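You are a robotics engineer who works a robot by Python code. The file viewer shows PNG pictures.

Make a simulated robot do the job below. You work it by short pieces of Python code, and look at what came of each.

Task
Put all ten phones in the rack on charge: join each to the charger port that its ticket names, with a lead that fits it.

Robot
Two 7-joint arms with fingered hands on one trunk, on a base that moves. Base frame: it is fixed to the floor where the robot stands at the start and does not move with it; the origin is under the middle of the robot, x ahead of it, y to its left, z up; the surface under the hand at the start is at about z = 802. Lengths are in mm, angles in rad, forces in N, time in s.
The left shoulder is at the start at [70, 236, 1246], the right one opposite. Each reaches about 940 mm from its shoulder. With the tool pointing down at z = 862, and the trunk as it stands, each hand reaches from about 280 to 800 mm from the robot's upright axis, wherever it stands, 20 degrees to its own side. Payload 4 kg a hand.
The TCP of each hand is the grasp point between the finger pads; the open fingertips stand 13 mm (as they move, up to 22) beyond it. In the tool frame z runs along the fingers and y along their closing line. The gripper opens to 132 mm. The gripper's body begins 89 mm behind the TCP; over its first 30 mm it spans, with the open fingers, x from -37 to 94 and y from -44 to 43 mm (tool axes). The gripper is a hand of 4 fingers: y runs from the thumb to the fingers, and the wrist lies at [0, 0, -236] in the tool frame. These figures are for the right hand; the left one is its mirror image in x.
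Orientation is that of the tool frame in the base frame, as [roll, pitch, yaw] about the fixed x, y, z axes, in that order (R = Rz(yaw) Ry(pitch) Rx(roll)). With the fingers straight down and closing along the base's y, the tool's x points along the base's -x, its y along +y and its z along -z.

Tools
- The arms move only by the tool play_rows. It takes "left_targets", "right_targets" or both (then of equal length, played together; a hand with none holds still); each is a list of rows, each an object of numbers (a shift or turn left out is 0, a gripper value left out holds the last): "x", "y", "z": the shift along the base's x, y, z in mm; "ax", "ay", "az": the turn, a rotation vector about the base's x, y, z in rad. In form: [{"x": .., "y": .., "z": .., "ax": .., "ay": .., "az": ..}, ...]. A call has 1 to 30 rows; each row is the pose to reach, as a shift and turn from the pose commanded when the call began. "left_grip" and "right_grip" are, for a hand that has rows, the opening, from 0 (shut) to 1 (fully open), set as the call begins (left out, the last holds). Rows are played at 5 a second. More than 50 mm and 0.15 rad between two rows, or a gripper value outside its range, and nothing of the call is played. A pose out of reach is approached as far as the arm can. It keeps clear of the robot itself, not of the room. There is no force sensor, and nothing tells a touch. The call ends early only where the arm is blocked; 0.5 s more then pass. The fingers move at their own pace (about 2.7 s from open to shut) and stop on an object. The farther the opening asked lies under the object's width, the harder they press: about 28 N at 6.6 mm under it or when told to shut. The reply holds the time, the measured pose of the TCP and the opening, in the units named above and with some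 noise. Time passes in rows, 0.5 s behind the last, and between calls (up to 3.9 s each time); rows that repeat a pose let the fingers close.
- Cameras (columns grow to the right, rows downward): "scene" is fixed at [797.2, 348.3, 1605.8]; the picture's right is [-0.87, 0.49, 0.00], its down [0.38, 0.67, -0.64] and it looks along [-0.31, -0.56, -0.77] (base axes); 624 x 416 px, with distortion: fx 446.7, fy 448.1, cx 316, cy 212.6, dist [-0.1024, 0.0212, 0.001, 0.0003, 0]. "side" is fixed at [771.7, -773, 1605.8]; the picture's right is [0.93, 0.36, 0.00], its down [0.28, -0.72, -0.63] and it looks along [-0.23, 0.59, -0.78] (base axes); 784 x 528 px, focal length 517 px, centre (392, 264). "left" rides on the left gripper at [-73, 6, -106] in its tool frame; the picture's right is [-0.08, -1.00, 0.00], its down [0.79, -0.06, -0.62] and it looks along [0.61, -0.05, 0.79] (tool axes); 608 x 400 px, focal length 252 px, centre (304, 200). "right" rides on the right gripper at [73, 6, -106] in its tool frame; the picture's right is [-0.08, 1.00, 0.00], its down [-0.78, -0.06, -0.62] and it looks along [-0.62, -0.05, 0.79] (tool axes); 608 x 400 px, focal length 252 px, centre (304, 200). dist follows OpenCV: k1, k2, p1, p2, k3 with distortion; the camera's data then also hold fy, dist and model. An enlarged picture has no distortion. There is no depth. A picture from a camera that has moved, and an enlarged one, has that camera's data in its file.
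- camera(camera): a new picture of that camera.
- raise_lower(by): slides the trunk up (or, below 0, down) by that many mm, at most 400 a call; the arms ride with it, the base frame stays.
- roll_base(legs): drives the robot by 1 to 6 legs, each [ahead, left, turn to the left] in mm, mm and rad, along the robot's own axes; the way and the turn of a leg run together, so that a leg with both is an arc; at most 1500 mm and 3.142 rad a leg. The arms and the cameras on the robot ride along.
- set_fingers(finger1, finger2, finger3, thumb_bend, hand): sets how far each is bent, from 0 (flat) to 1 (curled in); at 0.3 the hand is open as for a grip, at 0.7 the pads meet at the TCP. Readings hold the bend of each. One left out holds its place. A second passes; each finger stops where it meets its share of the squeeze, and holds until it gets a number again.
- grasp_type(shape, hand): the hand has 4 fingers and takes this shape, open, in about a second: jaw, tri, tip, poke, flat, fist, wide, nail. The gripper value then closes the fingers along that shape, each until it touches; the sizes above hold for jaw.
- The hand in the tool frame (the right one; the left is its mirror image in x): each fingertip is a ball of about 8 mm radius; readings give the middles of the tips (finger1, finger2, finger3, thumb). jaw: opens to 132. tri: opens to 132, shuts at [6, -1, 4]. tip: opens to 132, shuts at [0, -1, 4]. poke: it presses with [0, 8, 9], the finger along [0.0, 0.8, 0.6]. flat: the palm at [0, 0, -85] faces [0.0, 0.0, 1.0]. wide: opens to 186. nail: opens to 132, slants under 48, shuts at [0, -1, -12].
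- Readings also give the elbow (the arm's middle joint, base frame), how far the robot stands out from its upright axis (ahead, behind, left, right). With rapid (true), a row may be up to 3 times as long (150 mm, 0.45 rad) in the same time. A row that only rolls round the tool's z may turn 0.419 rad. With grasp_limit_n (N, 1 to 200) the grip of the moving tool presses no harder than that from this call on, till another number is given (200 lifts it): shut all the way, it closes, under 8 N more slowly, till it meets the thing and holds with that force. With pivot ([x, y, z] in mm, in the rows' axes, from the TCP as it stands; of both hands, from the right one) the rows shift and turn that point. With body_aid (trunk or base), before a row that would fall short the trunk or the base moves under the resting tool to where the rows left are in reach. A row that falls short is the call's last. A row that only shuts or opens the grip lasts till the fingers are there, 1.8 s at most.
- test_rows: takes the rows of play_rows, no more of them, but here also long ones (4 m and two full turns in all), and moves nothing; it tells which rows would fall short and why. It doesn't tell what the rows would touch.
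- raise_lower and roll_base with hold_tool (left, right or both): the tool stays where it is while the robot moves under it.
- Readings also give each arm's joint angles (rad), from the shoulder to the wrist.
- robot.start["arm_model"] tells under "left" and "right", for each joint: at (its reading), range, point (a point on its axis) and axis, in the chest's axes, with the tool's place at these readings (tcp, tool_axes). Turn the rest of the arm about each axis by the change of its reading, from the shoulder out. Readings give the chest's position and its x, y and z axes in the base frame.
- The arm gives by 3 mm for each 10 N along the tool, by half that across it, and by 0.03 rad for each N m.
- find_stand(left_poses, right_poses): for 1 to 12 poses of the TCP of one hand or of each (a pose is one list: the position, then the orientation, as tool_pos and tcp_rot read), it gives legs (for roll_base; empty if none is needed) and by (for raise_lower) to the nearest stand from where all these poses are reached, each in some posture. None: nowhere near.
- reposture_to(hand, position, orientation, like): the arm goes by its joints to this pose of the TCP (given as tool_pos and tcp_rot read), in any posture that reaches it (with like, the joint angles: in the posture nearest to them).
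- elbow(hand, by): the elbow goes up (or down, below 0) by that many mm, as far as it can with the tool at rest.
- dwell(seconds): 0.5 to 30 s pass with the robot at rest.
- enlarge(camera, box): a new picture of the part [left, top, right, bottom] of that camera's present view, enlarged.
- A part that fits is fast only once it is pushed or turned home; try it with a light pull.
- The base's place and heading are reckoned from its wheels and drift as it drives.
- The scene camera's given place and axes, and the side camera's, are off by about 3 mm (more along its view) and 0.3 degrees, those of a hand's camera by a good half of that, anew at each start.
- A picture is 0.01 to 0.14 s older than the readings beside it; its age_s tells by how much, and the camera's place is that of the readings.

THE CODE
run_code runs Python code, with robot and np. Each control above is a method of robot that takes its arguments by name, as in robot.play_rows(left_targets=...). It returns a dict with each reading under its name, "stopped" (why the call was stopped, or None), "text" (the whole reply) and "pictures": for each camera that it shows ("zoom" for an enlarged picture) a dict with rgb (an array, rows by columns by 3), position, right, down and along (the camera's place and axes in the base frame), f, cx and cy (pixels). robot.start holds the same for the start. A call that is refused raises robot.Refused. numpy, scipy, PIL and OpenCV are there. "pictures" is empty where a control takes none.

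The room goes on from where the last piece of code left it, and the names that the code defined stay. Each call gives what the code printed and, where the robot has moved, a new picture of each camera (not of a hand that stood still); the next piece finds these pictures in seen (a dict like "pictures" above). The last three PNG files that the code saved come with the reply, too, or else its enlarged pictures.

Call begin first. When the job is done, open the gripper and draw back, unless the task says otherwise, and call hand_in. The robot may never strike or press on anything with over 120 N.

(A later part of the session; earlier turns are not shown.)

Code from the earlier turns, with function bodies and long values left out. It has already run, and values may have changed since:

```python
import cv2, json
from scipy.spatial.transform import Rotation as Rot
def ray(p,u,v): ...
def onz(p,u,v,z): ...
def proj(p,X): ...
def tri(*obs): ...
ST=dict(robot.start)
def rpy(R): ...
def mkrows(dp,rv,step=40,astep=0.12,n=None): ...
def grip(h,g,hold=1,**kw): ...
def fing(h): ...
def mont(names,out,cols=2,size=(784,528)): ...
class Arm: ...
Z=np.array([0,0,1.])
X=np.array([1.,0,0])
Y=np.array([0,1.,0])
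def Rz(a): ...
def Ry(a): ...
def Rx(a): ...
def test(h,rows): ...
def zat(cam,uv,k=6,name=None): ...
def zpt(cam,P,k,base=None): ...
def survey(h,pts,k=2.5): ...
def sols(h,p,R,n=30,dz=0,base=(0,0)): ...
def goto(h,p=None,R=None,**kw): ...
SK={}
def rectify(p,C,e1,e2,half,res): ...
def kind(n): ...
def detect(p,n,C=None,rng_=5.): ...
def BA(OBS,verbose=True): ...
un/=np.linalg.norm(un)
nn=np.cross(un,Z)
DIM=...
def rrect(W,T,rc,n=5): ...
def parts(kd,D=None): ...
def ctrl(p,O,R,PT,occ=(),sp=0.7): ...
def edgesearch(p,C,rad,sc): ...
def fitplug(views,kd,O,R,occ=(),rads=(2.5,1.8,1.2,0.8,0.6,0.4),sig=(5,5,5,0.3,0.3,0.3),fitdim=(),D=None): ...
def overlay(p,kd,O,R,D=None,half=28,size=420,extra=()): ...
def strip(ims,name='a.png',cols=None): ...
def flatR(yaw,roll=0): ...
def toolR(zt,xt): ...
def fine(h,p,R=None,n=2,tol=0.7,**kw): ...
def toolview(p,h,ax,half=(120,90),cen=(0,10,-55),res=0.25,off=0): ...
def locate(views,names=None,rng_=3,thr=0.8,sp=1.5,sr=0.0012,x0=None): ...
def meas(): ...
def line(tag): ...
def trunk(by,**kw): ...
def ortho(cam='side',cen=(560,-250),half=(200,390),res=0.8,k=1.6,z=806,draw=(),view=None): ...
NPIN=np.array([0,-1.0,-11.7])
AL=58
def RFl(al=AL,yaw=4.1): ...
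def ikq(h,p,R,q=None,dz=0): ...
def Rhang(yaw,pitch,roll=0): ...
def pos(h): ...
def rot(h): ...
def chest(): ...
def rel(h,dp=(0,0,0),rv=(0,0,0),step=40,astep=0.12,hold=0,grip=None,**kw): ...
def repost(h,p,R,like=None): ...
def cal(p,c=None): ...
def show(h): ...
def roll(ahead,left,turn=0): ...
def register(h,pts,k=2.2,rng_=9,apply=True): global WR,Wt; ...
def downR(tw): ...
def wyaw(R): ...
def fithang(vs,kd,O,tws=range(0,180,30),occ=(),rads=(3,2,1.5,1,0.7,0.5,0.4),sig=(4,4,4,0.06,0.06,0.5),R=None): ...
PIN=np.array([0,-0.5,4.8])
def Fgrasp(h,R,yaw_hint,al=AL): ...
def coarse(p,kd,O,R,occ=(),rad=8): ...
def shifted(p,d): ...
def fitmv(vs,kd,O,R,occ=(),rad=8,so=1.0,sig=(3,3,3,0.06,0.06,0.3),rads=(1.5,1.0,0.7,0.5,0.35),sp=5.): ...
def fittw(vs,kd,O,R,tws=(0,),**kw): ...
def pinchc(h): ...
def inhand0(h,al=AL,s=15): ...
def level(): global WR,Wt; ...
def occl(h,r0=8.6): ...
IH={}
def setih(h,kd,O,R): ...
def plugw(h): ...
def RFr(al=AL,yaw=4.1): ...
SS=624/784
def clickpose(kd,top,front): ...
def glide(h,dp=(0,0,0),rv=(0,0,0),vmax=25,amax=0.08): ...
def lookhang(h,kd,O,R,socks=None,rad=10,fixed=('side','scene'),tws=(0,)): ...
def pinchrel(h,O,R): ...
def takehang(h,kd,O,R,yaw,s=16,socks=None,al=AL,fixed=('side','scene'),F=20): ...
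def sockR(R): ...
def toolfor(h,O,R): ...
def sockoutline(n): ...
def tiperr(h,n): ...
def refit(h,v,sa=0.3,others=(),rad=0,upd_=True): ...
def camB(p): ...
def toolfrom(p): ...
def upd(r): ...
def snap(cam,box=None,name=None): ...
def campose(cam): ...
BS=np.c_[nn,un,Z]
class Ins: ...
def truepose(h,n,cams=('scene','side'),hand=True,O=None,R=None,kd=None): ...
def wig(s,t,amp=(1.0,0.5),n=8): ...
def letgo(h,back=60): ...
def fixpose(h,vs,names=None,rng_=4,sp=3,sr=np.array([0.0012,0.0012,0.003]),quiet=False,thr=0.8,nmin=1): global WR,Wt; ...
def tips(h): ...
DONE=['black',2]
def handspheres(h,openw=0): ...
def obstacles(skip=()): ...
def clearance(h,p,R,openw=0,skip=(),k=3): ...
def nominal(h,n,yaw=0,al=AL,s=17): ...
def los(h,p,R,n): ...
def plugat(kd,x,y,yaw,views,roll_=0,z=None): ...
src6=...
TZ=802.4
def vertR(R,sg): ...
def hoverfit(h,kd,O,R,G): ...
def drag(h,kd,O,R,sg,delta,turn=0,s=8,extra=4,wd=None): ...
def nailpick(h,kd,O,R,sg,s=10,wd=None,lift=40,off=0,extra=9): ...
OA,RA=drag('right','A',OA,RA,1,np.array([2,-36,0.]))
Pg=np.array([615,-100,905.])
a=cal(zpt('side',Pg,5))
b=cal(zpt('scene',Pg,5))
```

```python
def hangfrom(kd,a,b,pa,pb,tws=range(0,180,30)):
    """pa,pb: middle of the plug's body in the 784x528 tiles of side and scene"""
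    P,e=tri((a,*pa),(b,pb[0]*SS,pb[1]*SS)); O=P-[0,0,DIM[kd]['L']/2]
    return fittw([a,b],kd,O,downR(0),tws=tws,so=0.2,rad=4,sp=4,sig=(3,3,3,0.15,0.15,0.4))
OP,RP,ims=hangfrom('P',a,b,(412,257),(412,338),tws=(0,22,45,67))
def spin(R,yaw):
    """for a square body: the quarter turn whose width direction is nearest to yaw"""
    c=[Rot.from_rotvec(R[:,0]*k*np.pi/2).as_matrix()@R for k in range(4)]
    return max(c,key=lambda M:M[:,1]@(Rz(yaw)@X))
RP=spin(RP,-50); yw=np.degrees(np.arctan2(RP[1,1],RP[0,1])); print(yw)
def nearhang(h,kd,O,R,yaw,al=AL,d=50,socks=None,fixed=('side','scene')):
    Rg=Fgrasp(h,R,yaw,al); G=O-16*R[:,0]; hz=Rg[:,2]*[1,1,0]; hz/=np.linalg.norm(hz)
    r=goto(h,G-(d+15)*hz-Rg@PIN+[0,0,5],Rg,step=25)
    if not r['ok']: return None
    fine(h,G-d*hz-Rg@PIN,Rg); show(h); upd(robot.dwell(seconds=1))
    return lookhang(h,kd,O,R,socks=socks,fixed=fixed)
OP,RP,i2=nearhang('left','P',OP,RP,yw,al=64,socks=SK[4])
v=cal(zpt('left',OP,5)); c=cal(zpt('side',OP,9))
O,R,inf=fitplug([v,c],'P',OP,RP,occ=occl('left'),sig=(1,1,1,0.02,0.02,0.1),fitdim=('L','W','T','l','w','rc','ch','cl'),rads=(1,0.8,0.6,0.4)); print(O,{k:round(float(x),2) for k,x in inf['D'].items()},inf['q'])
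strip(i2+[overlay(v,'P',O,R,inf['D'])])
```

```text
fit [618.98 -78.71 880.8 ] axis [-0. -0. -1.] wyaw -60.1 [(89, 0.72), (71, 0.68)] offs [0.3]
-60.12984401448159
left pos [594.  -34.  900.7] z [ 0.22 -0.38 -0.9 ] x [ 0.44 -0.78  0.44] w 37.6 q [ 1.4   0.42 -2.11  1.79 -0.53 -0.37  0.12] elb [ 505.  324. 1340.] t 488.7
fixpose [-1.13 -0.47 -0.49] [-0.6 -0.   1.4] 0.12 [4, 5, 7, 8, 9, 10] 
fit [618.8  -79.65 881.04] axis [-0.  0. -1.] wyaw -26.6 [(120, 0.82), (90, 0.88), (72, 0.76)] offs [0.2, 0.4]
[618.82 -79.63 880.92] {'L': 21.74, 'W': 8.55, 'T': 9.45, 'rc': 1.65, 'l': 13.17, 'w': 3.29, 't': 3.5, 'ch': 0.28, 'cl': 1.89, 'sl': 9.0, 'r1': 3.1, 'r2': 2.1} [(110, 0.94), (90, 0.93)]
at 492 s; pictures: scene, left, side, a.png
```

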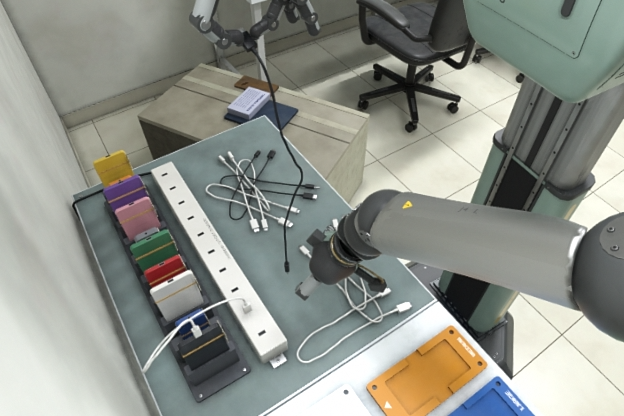

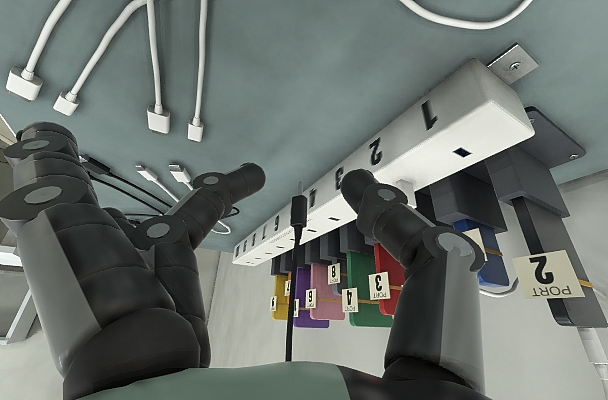

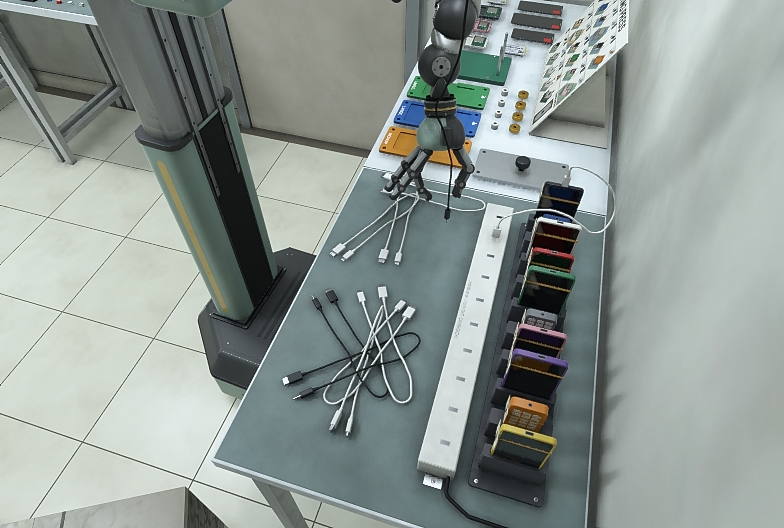

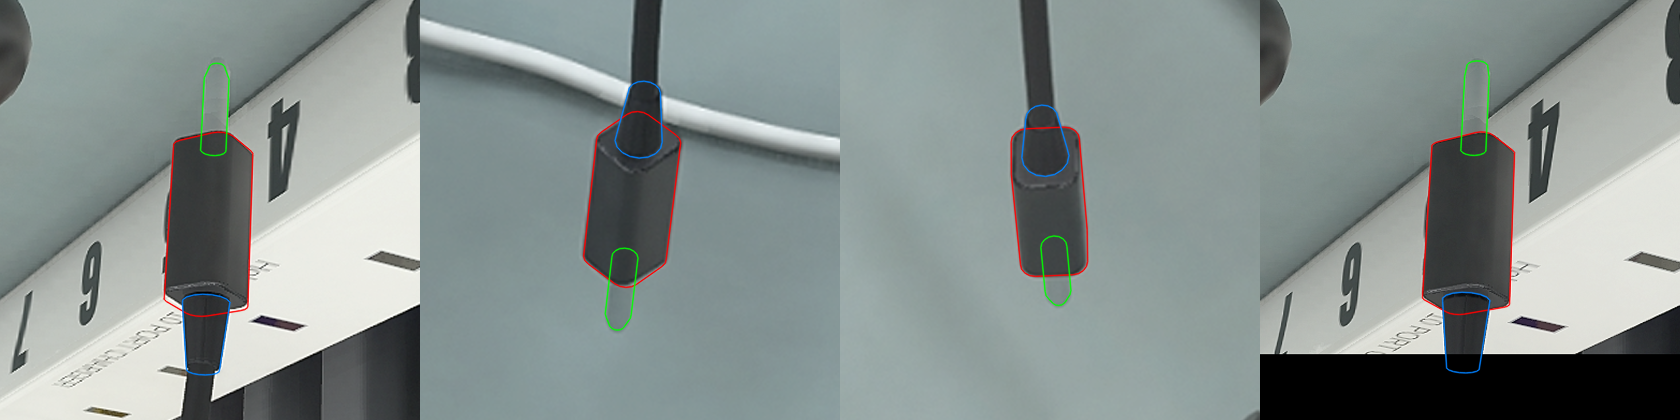

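```python
DIM['P'].update(L=22,W=9,T=9,rc=2.0,l=13.8,w=3.4,t=3.4,ch=1.0,cl=2.2)
Rg=Fgrasp('left',RP,-27,64); G=OP-17*RP[:,0]; hz=Rg[:,2]*[1,1,0]; hz/=np.linalg.norm(hz)
goto('left',G-50*hz-Rg@PIN,Rg)
takehang('left','P',OP,RP,-27,s=17,socks=SK[4],al=64)
```

```text
fixpose [-0.02 -0.41  0.41] [-0.  -0.  -0.1] 0.0 [4] 
fit [618.95 -80.35 880.66] axis [ 0.  0. -1.] wyaw -26.6 [(112, 0.66), (77, 0.82), (61, 0.46)] offs [0.5, 0.9]
 pinch error [-0.56  0.01 -2.15]
left fingers w 102.8 bend [0.0, 0.7, 0.01, 0.68] tips [[-23.7, 103.7, -13.4], [-0.3, 9.1, 4.9], [23.2, 102.1, -12.5], [-0.6, -10.8, 3.4]] t 502.7
fixpose [-0.17  2.54  0.85] [ 0.5  0.  -3. ] 0.03 [7, 8] 
fit [618.56 -78.09 880.84] axis [ 0.02 -0.02 -1.  ] wyaw -25.6 [(74, 0.39), (58, 0.59), (16, 0.62)] offs [0.9, 2.4]
 pinch at [-18.31   0.54  -2.05] 
 in tool [-8.01  1.63 21.27] [-0.41  0.    0.91] [0.02 1.   0.  ]
at 503 s; pictures: scene, left, side, a.png
```

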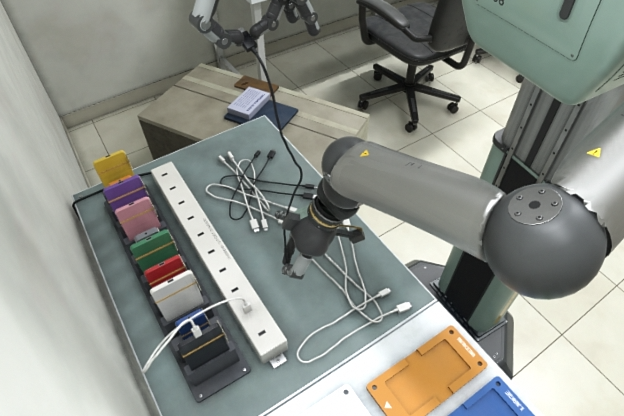

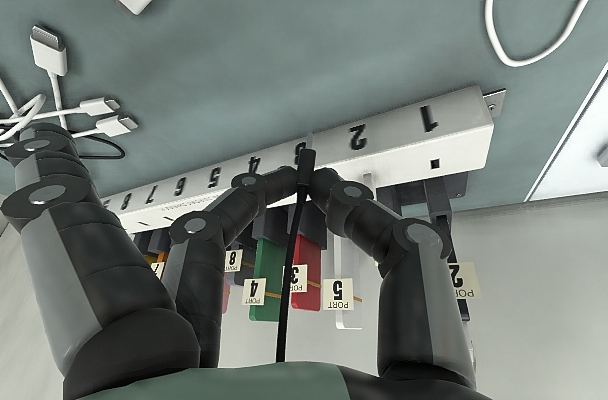

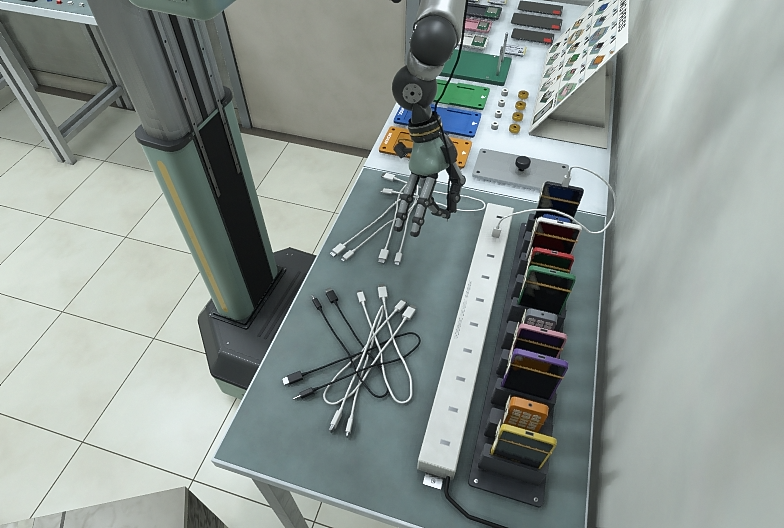

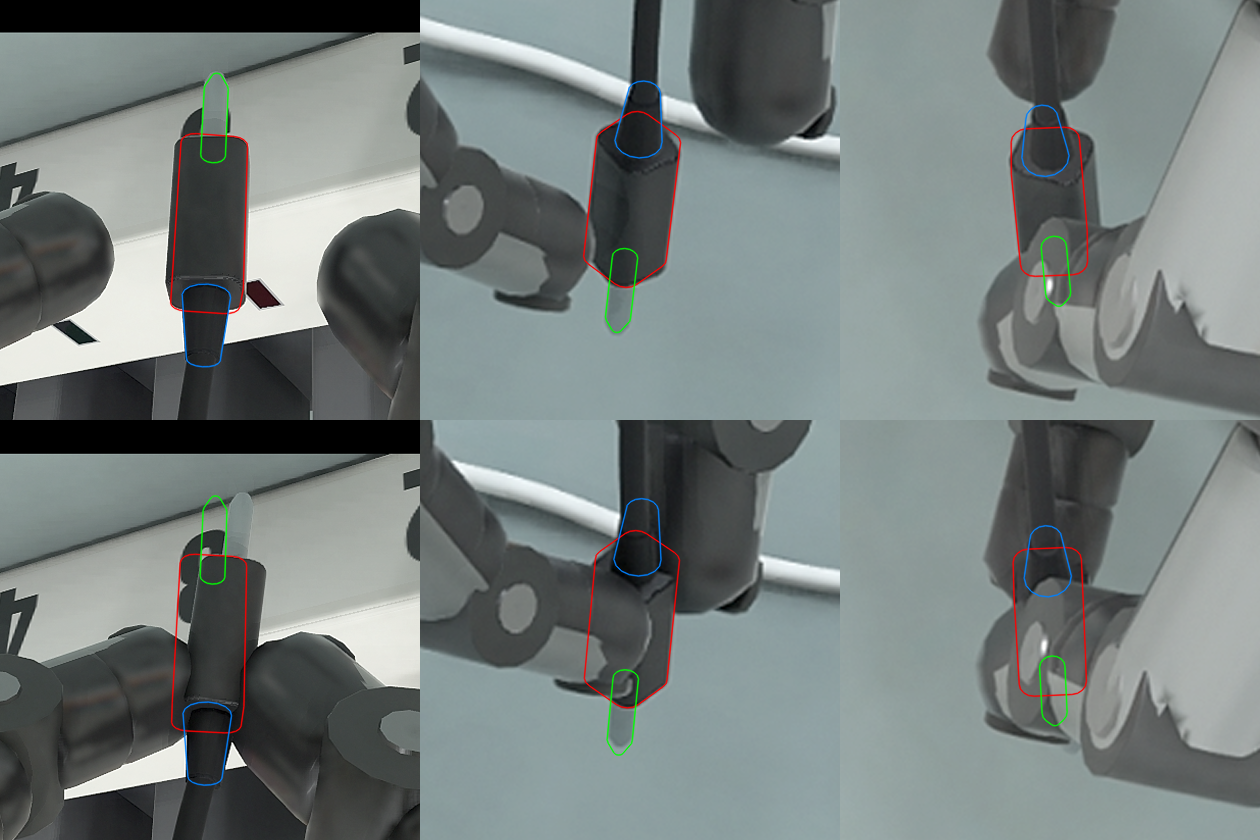

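```python
def nomr(h,al):
    sg=1 if h=='right' else -1; a=np.array([sg*np.cos(np.radians(al)),-0.08,np.sin(np.radians(al))]); a/=np.linalg.norm(a)
    t=np.array([0,1,0.09]); t-=a*(t@a); t/=np.linalg.norm(t); return np.c_[a,np.cross(t,a),t]
def Fgrasp(h,R,yaw_hint,al=AL):
    r=nomr(h,al); c=[R@r.T,(R*[1,-1,-1])@r.T]
    return max(c,key=lambda M:(M[:,2]-R[:,0]*(M[:,2]@R[:,0]))@(Rz(yaw_hint)@X))
def inhand(h,kd,al,s,socks=None,fixed=('side','scene')):
    r=nomr(h,al); c,_=pinchc(h); c[0]=0; O=pos(h)+rot(h)@(c+s*r[:,0]); R=rot(h)@r
    G=O-8*R[:,0]; w2=zpt(h,G,3.6)
    if socks is not None: fixpose(h,[zpt(h,socks,1.8)],rng_=5,sr=np.array([0.001,0.001,0.0012]))
    O=pos(h)+rot(h)@(c+s*r[:,0]); R=rot(h)@r
    vs=[cal(w2)]+[cal(zpt(k,G,8)) for k in fixed]
    O,R,ims=fittw(vs,kd,O,R,so=0.6,rad=3,sp=1.5,occ=occl(h),sig=(2,2,2,0.06,0.06,0.06)); setih(h,kd,O,R)
    print(' pinch at',pinchrel(h,O,R),'in tool',IH[h][1],IH[h][2][:,0],IH[h][2][:,2]); return ims
level()
ims=inhand('left','P',64,17.5,socks=SK[2],fixed=('side',)); strip(ims)
goto('right',[620,-230,1200],step=20)
goto('left',[620,-40,1150],RFl(64,-40),step=20,astep=0.08); show('left')
goto('right',[620,-190,1000],step=20)
goto('left',[630,-40,1300],step=20); show('left'); show('right')
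```

```text
fixpose [ 0.19 -1.78 -0.11] [-0.  -0.  -0.1] 0.0 [1] 
fit [619.07 -77.16 880.42] axis [ 0.    0.09 -1.  ] wyaw -26.6 [(78, 0.91), (48, 0.77)] offs [0.1]
 pinch at [-17.79   0.34  -1.06] in tool [-8.62 -0.94 20.39] [-0.47 -0.08  0.88] [-0.04  1.    0.08]
left pos [ 621.7  -41.6 1152.3] z [ 0.34 -0.28 -0.9 ] x [ 0.69 -0.58  0.44] w 102.5 q [ 1.74  0.44 -1.64  2.05 -1.23 -0.23  0.9 ] elb [ 502.  326. 1457.] t 508.5
left pos [ 627.1  -41.1 1299.4] z [ 0.34 -0.28 -0.9 ] x [ 0.69 -0.58  0.44] w 103.0 q [ 2.12  0.43 -1.64  1.98 -1.23  0.16  0.94] elb [ 462.  325. 1574.] t 515.0
right pos [ 621.2 -194.2  999.1] z [-0. -0. -1.] x [ 0.13 -0.99  0.  ] w 0.0 q [ 1.82  0.48 -2.23  1.79 -0.99  0.11 -0.43] elb [ 497. -401. 1464.] t 515.0
at 515 s; pictures: scene, right, left, side, a.png
```

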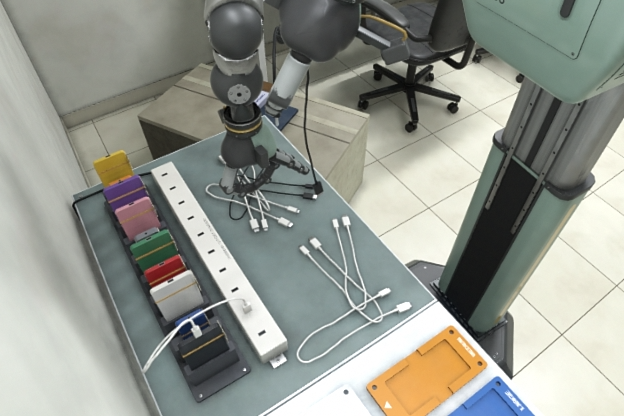

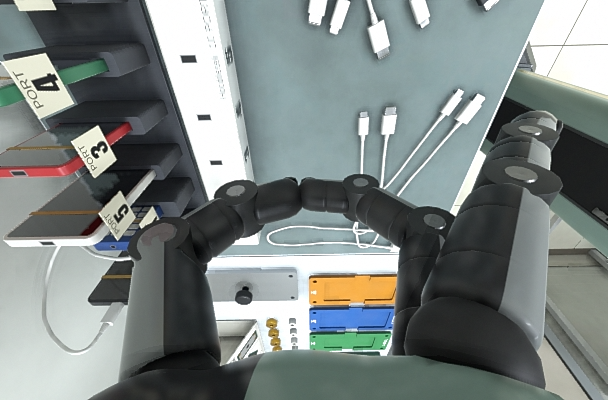

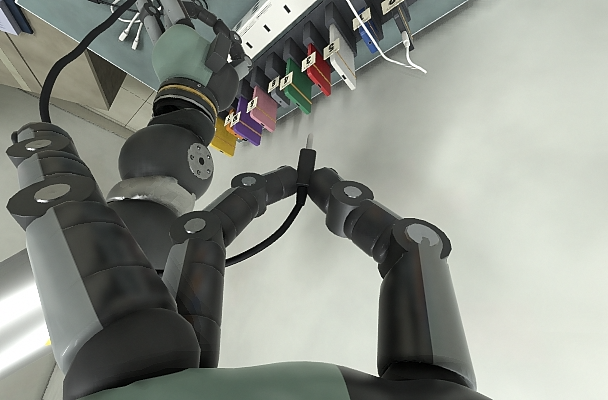

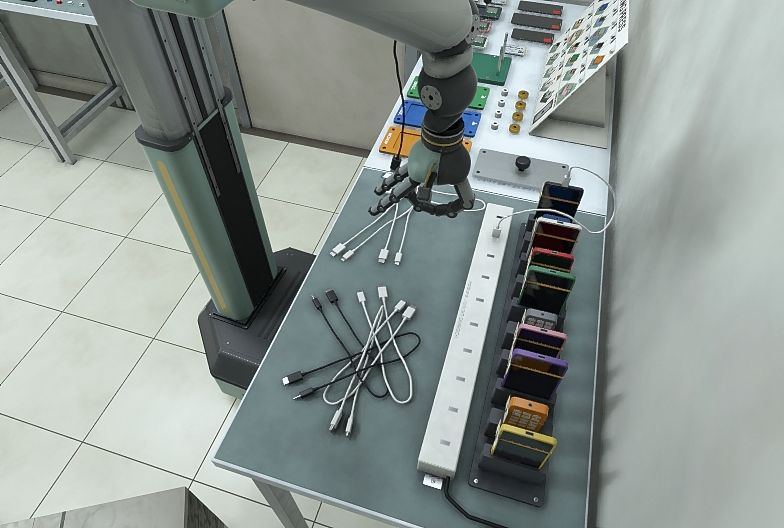

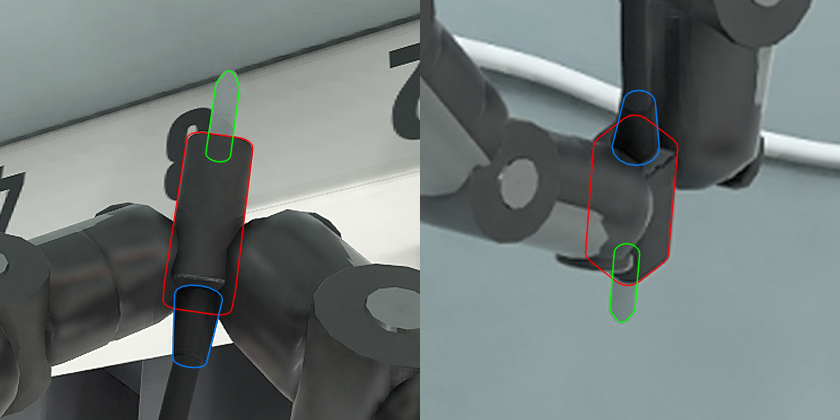

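```python
goto('right',[600,-380,1000],RFr(AL,40),step=30)
upd(robot.grasp_type(shape='tip',hand='right')); grip('right',0.3,hold=9,grasp_limit_n=200)
glide('left',(20,0,-90))
a=zpt('side',pos('left')+[-40,-50,0],3.5); b=zpt('scene',pos('left')+[-40,-50,0],3)
mont([a,b],'a.png',size=(784,528))
```

```text
at 529 s; pictures: scene, right, left, side, a.png
```

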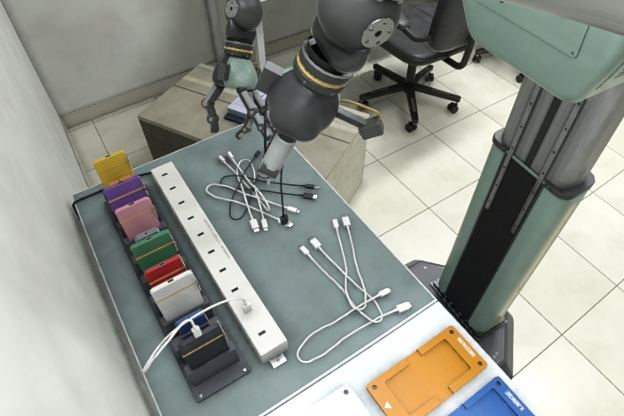

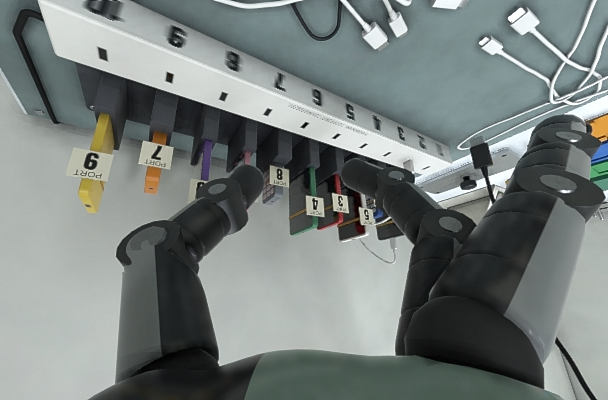

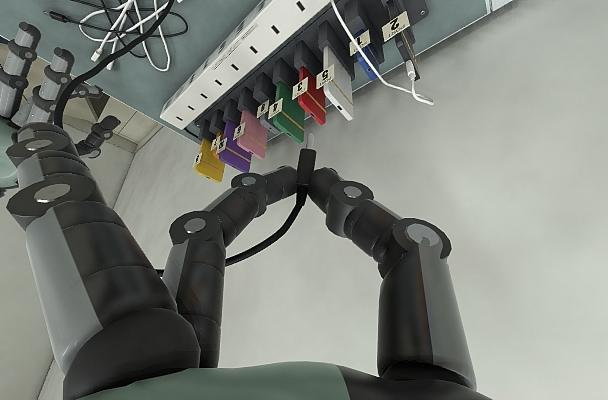

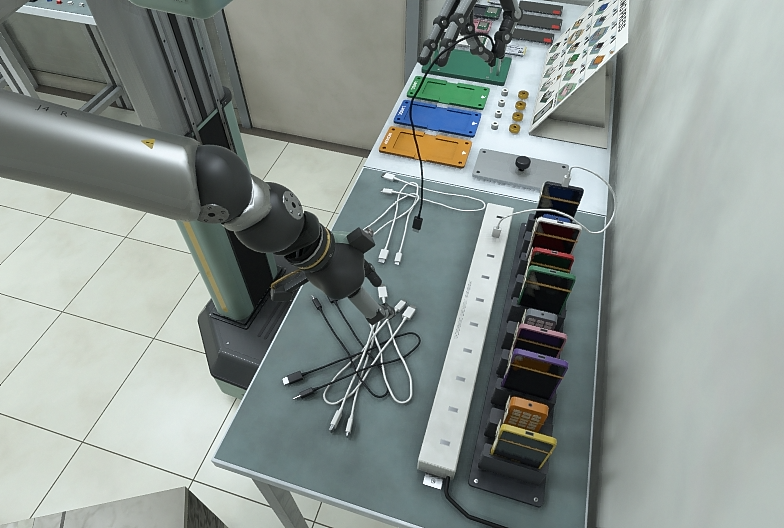

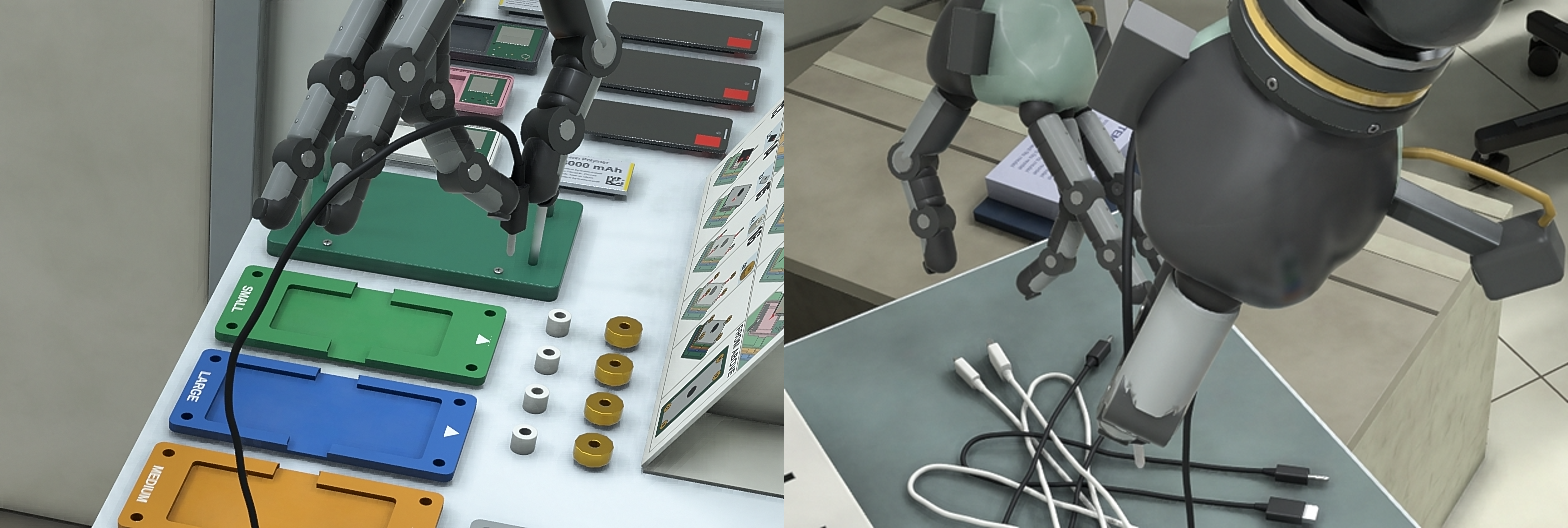

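```python
glide('left',(0,0,100))
upd(robot.set_fingers(finger3=0.42,hand='left')); upd(robot.dwell(seconds=1.5)); a=snap('left')
upd(robot.set_fingers(finger3=0.0,hand='left')); upd(robot.dwell(seconds=4)); fing('left')
b=snap('left'); mont([a,b],'b.png',size=(608,400))
Pg=pos('left')*[1,1,0]+[-20,-30,915.]
a=cal(zpt('side',Pg,4)); b=cal(zpt('scene',Pg,4)); mont([a,b],'a.png',size=(784,528))
```

```text
left fingers w 103.0 bend [0.0, 0.7, 0.07, 0.68] tips [[-23.7, 103.7, -13.4], [-0.3, 9.1, 4.9], [23.2, 97.8, -8.8], [-0.6, -10.8, 3.4]] t 540.1
at 540 s; pictures: scene, left, side, b.png, a.png
```

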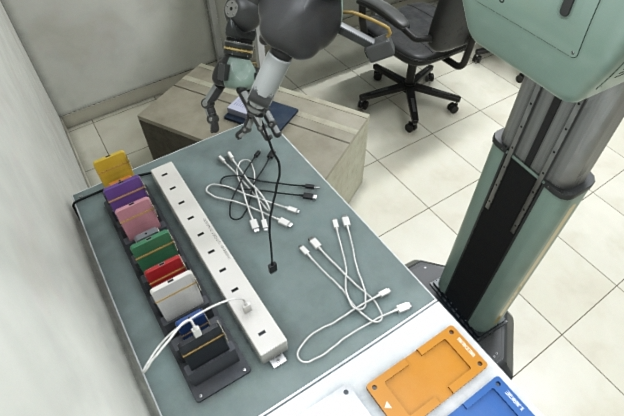

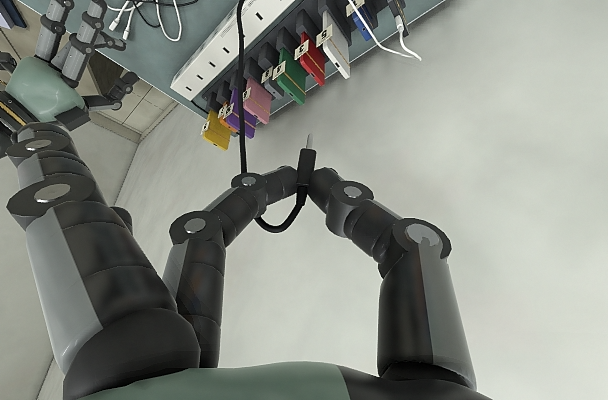

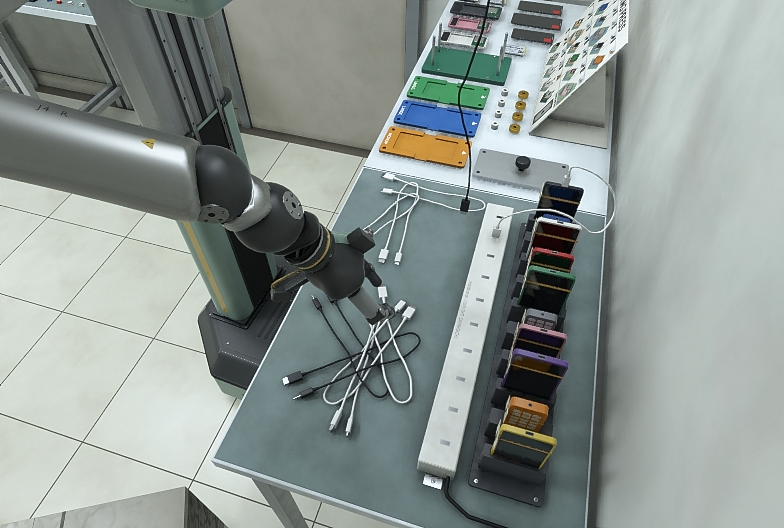

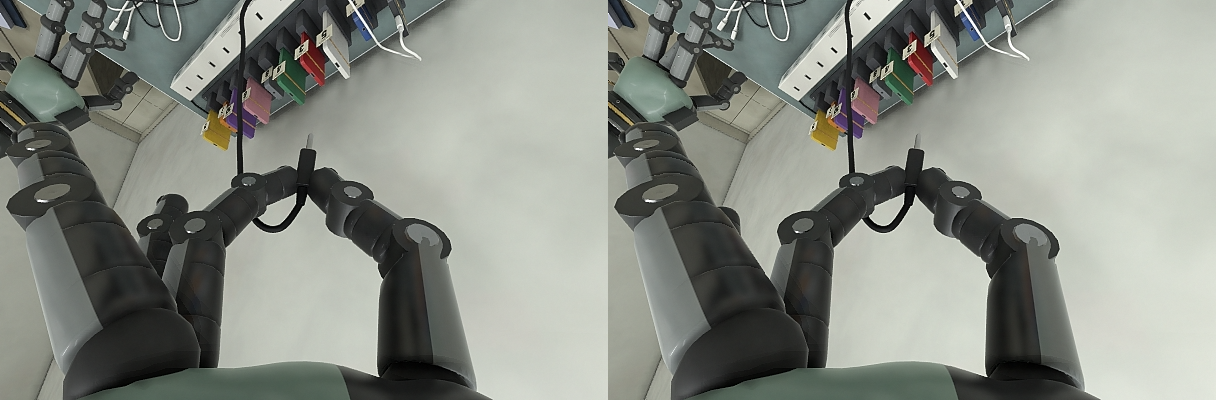

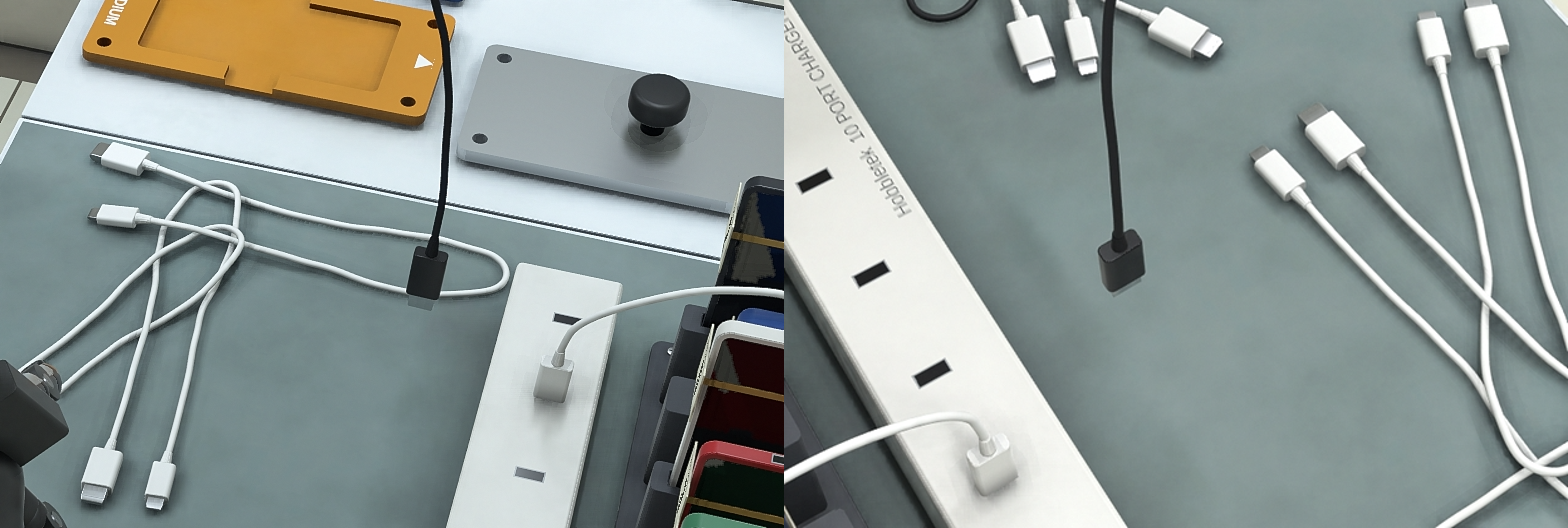

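```python
src7=r'''
def lookhang(h,kd,O,R,socks=None,rad=10,fixed=('side','scene'),tws=(0,)):
    G=O-12*R[:,0]; vs=[]
    if h:
        w2=zpt(h,G,3.6)
        if socks is not None: fixpose(h,[zpt(h,socks,2.0)],rng_=6,sr=np.array([0.001,0.001,0.0012]))
        vs=[cal(w2)]
    vs+=[cal(zpt(c,G,7)) for c in fixed]
    return fittw(vs,kd,O,R,tws=tws,so=0.5 if h else 0.2,rad=rad,sp=10,occ=occl(h) if h else (),sig=(3,3,3,0.1,0.1,0.2))
def takehang(h,kd,O,R,yaw,s=16,socks=None,al=AL,fixed=('side','scene'),F=20):
    Rg=Fgrasp(h,R,yaw,al); G=O-s*R[:,0]
    r=goto(h,G-Rg@PIN,Rg,step=12,astep=0.05,hold=2,grip=0.2)
    if not r['ok']: return None
    upd(robot.dwell(seconds=1))
    for i in range(4):
        O,R,ims=lookhang(h,kd,O,R,socks=socks,rad=5,fixed=fixed)
        e=pinchrel(h,O,R)+[s,0,0]; print(' pinch error',e)
        if abs(e[0])<1.6 and abs(e[1])<1.0 and abs(e[2])<3: break
        if np.abs(e).max()>8 or i==3: print('too far off'); strip(ims); return None
        rel(h,-R@e,hold=3)
    grip(h,0.0,hold=9,grasp_limit_n=F); upd(robot.set_fingers(finger1=0.0,finger3=0.0,hand=h)); fing(h)
    i2=inhand(h,kd,al,s-e[0],socks=socks,fixed=fixed); level()
    strip([cv2.resize(x,(300,300)) for x in ims+i2]); return True
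'''
open('fit7.py','w').write(src7); exec(src7)
OA,RA,ims=hangfrom('A',a,b,(428,272),(338,262))
yw=wyaw(RA)
goto('right',[610,-230,950],RFr(AL,15),step=25)
o=nearhang('right','A',OA,RA,yw,socks=SK[3]); OA,RA,i2=o
takehang('right','A',OA,RA,wyaw(RA),s=16,socks=SK[3])
```

```text
fit [648.62 -73.32 911.68] axis [-0.04 -0.11 -0.99] wyaw 5.7 [(117, 0.48), (84, 0.86)] offs [0.7]
right pos [596.3 -75.7 932.7] z [ 0.49  0.05 -0.87] x [-0.86 -0.15 -0.49] w 40.4 q [ 1.32  0.37 -1.92  1.93 -1.13 -0.88  1.32] elb [ 504. -364. 1314.] t 546.4
fixpose [0.88 1.04 0.28] [-0.8 -0.1  0.8] 0.05 [3, 4, 5] 
fit [645.82 -78.38 908.  ] axis [-0.04 -0.11 -0.99] wyaw 3.8 [(118, 0.88), (117, 0.83), (85, 0.93)] offs [0.1, 0.2]
fixpose [ 0.33 -0.63 -0.78] [-0.3 -0.   0.9] 0.03 [1, 3, 4, 5] 
fit [645.96 -78.38 907.93] axis [-0.04 -0.11 -0.99] wyaw 4.9 [(119, 0.91), (65, 0.78), (81, 0.75)] offs [0.6, 0.4]
 pinch error [-0.48 -0.41 -1.73]
right fingers w 101.4 bend [0.01, 0.7, 0.03, 0.69] tips [[22.5, 103.1, -13.2], [0.0, 9.9, 5.1], [-22.6, 100.1, -10.9], [-0.1, -10.0, 2.9]] t 554.0
fixpose [ 0.01 -0.04  0.05] [0.1 0.  0.3] 0.03 [1, 3, 4, 5] 
fit [645.34 -76.65 908.72] axis [-0.04 -0.12 -0.99] wyaw 4.8 [(90, 0.82), (75, 0.65), (56, 0.75)] offs [0.6, 0.8]
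 pinch at [-15.59  -0.1   -0.16] in tool [ 8.26 -1.82 17.96] [ 0.52 -0.1   0.85] [0.02 0.99 0.1 ]
at 554 s; pictures: scene, right, side, a.png
```

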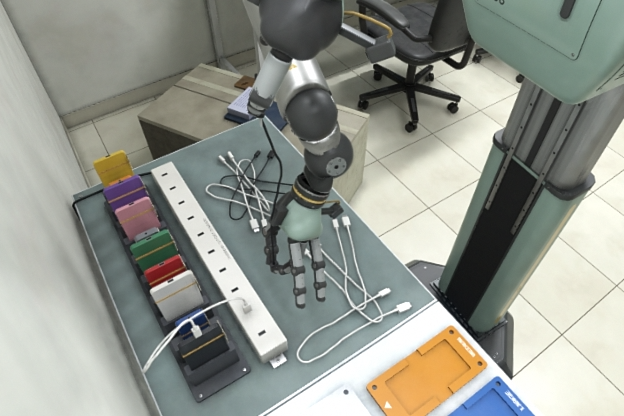

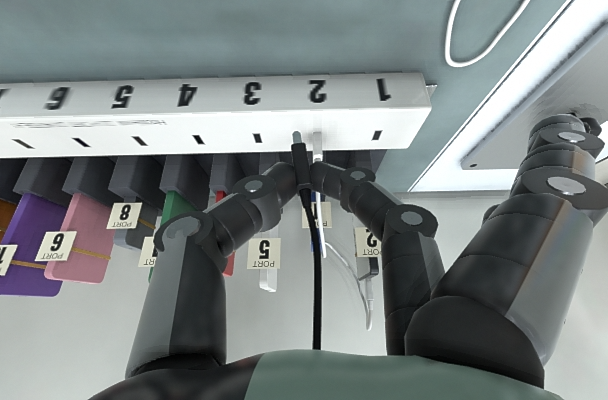

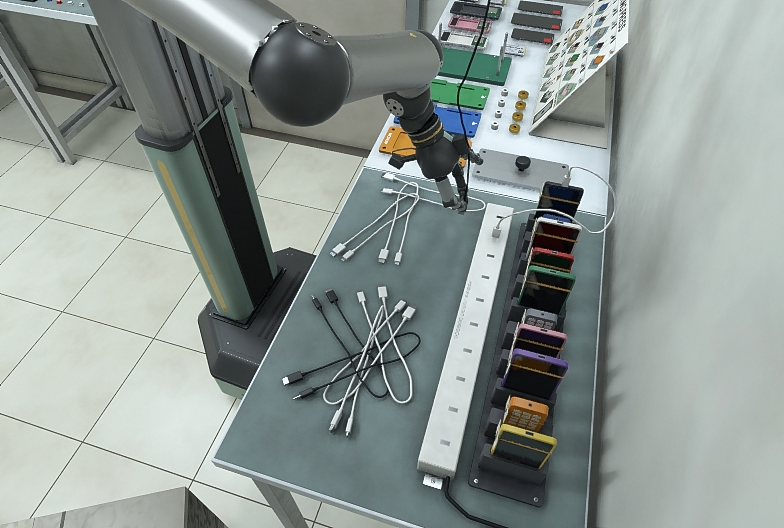

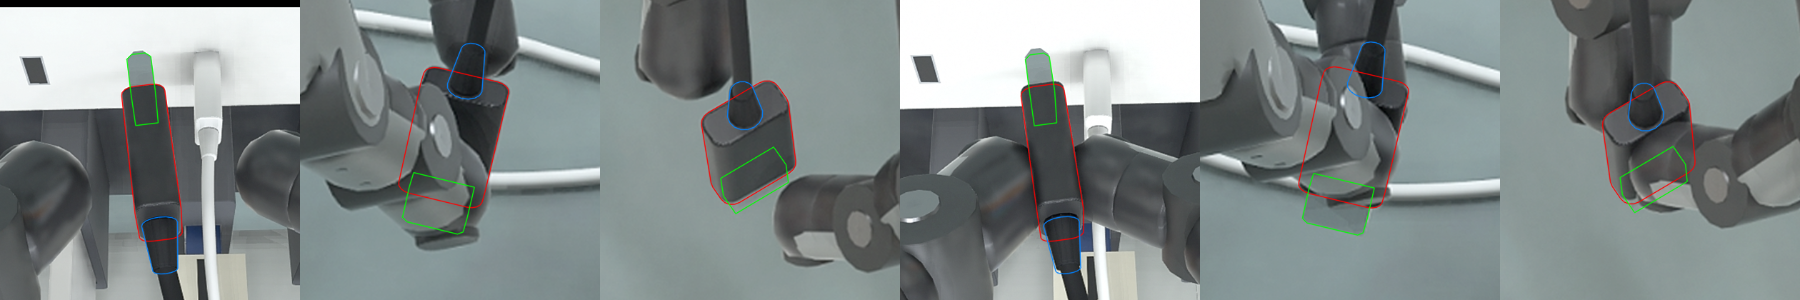

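```python
src8=r'''
def hover(h,n,gap=12,Rt=None,front=35,up=25):
    O,R=plugw(h); Rt=sockR(R) if Rt is None else Rt; l=DIM[IH[h][0]]['l']
    p,Rr=toolfor(h,SK[n]+[0,0,l+gap],Rt); print('clear',[c for c in clearance(h,p-[0,0,l+gap+1],Rr,k=6) if c[2]!=n][:3])
    r=goto(h,p+[0,0,up]-front*nn,Rr,step=18,astep=0.07)
    if not r['ok']: return False
    goto(h,p+[0,0,up*0.3],Rr,step=12); r=fine(h,p,Rr,step=10); show(h); return r['ok']
def align(h,n,cams=('scene','side'),names=None,k=3):
    O,R,ims=truepose(h,n,cams=cams); setih(h,IH[h][0],O,R)
    I=Ins(h,n,names=names); I.meas(tag='start'); I.first=ims
    for i in range(k): I.to([0,0,3.6-0.3*i]); I.meas(tag='hover')
    return I
def truepose(h,n,cams=('scene','side'),hand=True,O=None,R=None,kd=None,rad=0):
    if O is None: O,R=plugw(h); kd=IH[h][0]; held=True
    else: held=False
    vs=[]; G=O-9*R[:,0]
    if hand:
        w=zpt(h,SK[n]+[0,0,16],2.0); w2=zpt(h,G,3.6); fixpose(h,[w],quiet=True); vs=[cal(w2)]
        if held: O,R=plugw(h)
    vs+=[cal(zpt(c,G,8)) for c in cams]
    O,R,q,_=fitmv(vs,kd,O,R,occ=occl(h) if h else (),rad=rad,so=0.1,sp=1.5,sig=(1.5,1.5,1.5,0.06,0.06,0.05),rads=(1.6,1.2,0.9,0.7,0.5,0.35))
    T=O+DIM[kd]['l']*R[:,0]-SK[n]
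    print('tip',BS.T@T,'front',BS.T@(O-SK[n]),'tilt',np.degrees([R[:,0]@nn,R[:,0]@un,R[:,1]@un*np.sign(R[:,1]@nn)]).round(1),q)
    return O,R,[overlay(x,kd,O,R,extra=[sockoutline(n)],size=360) for x in vs]
def pushA(I):
    I.wig([-0.2,0,-5],amp=(0.6,0.5)); e=I.meas(False,'enter')
    if e[2]>-1.2: print('NOT IN'); I.pics(); return False
    for z in(-9,-13,-17,-19):
        I.wig([-0.4,0,z],amp=(0.9,0.5)); e=I.meas(False,'push')
    return True
def finish(I,zn,cams=('scene','side'),back=70,R=None):
    """zn: the command at which the arm is about unloaded"""
    h,n=I.h,I.n; z0=pos(h)[2]
    I.to([0,0,zn+3.5],step=1.5,hold=3); print('light pull: hand rose',round(pos(h)[2]-z0,1)); I.ims.append(cv2.resize(zpt(h,SK[n]+[0,0,10],5)['rgb'][:,104:504],(360,360)))
    I.to([0,0,zn-3],step=2,hold=1); I.to([0,0,zn-0.5],step=2,hold=1); letgo(h,back)
    O,R,ims=truepose(h,n,cams=cams,O=SK[n].copy(),R=downR(4.1) if R is None else R,kd=I.kd); level(); DONE.append(n)
    strip(I.ims[-2:]+ims); return O
'''
open('fit8.py','w').write(src8); exec(src8)
goto('left',[690,60,1215],RFl(64,-30),step=20); show('left')
if hover('right',1):
    I=align('right',1); ok=pushA(I); strip(I.first+I.ims[-2:])
```

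```text
left pos [ 688.5   57.7 1215.5] z [ 0.38 -0.22 -0.9 ] x [ 0.78 -0.46  0.44] w 103.0 q [ 1.99  0.63 -1.8   1.96 -1.15 -0.02  0.83] elb [ 454.  386. 1521.] t 556.7
clear [(4.8, 'thumb', 'charger'), (7.1, 'f2', 'charger'), (11.1, 'thumb', '2_sr')]
right pos [709.7  -4.  885.4] z [ 0.52  0.13 -0.85] x [-0.85 -0.05 -0.53] w 102.2 q [ 1.26  0.21 -1.94  1.44 -0.7  -0.69  0.96] elb [ 508. -309. 1288.] t 561.4
tip [-0.78 -0.28 11.03] front [-0.65 -0.25 20.03] tilt [-0.8 -0.2  1.4] [(94, 0.88), (47, 0.72), (62, 0.56)]
start tip [-0.35 -0.53 11.53] cmd [-0.35 -0.53 11.53] tilt [-0.1 -0.5  0.4] slip [-0.5 -0.3 -0.2] [ 1.1  0.3 -0.7] [(85, 0.8)]
fixpose [0. 0. 0.] [0. 0. 0.] 0 [] NOT APPLIED
hover tip [-1.81  0.36  3.98] cmd [0.  0.  3.6] tilt [-0.6 -0.5  0.5] slip [-0.3 -0.2  0. ] [-0.1  0.   0.5] [(88, 0.9)]
fixpose [0. 0. 0.] [0. 0. 0.] 0 [] NOT APPLIED
hover tip [-2.04  0.34  4.06] cmd [0.  0.  3.3] tilt [-1.2 -0.6  0. ] slip [ 0.1  0.  -0. ] [0.5 0.1 0.6] [(87, 0.92)]
fixpose [0. 0. 0.] [0. 0. 0.] 0 [] NOT APPLIED
hover tip [-2.06  0.31  3.99] cmd [0. 0. 3.] tilt [-1.7 -0.5  0.6] slip [0.1 0.  0. ] [-0.6 -0.   0.5] [(86, 0.94)]
fixpose [0. 0. 0.] [0. 0. 0.] 0 [] NOT APPLIED
enter tip [-2.01  1.92 -1.27] cmd [-0.2  0.  -5. ] tilt [-2.3 -0.4  0. ] slip [0.1 0.1 0.1] [0.6 0.  0.7] [(86, 0.94)]
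fixpose [0. 0. 0.] [0. 0. 0.] 0 [] NOT APPLIED
push tip [-0.77  1.61 -1.58] cmd [-0.4  0.  -9. ] tilt [-2.4 -1.2  0.2] slip [-0.1 -0.1 -0.2] [-0.3  1.3  0.4] [(83, 0.88)]
fixpose [0. 0. 0.] [0. 0. 0.] 0 [] NOT APPLIED
push tip [ 1.47  0.81 -3.24] cmd [ -0.4   0.  -13. ] tilt [-2.7 -0.9 -0.5] slip [-0.5 -0.3  0.3] [ 0.6 -0.5  0.6] [(82, 0.84)]
fixpose [0. 0. 0.] [0. 0. 0.] 0 [] NOT APPLIED
push tip [ 2.78  1.05 -4.03] cmd [ -0.4   0.  -17. ] tilt [-3.2 -0.6 -1. ] slip [-0.6 -0.3  0.5] [ 0.3 -0.3  0.7] [(79, 0.8)]
fixpose [0. 0. 0.] [0. 0. 0.] 0 [] NOT APPLIED
push tip [ 4.23  2.2  -5.05] cmd [ -0.4   0.  -19. ] tilt [-3.6 -1.  -0.9] slip [-1.3 -0.7 -0.5] [-0.2  0.3  0.6] [(75, 0.73)]
at 574 s; pictures: scene, right, left, side, a.png
```

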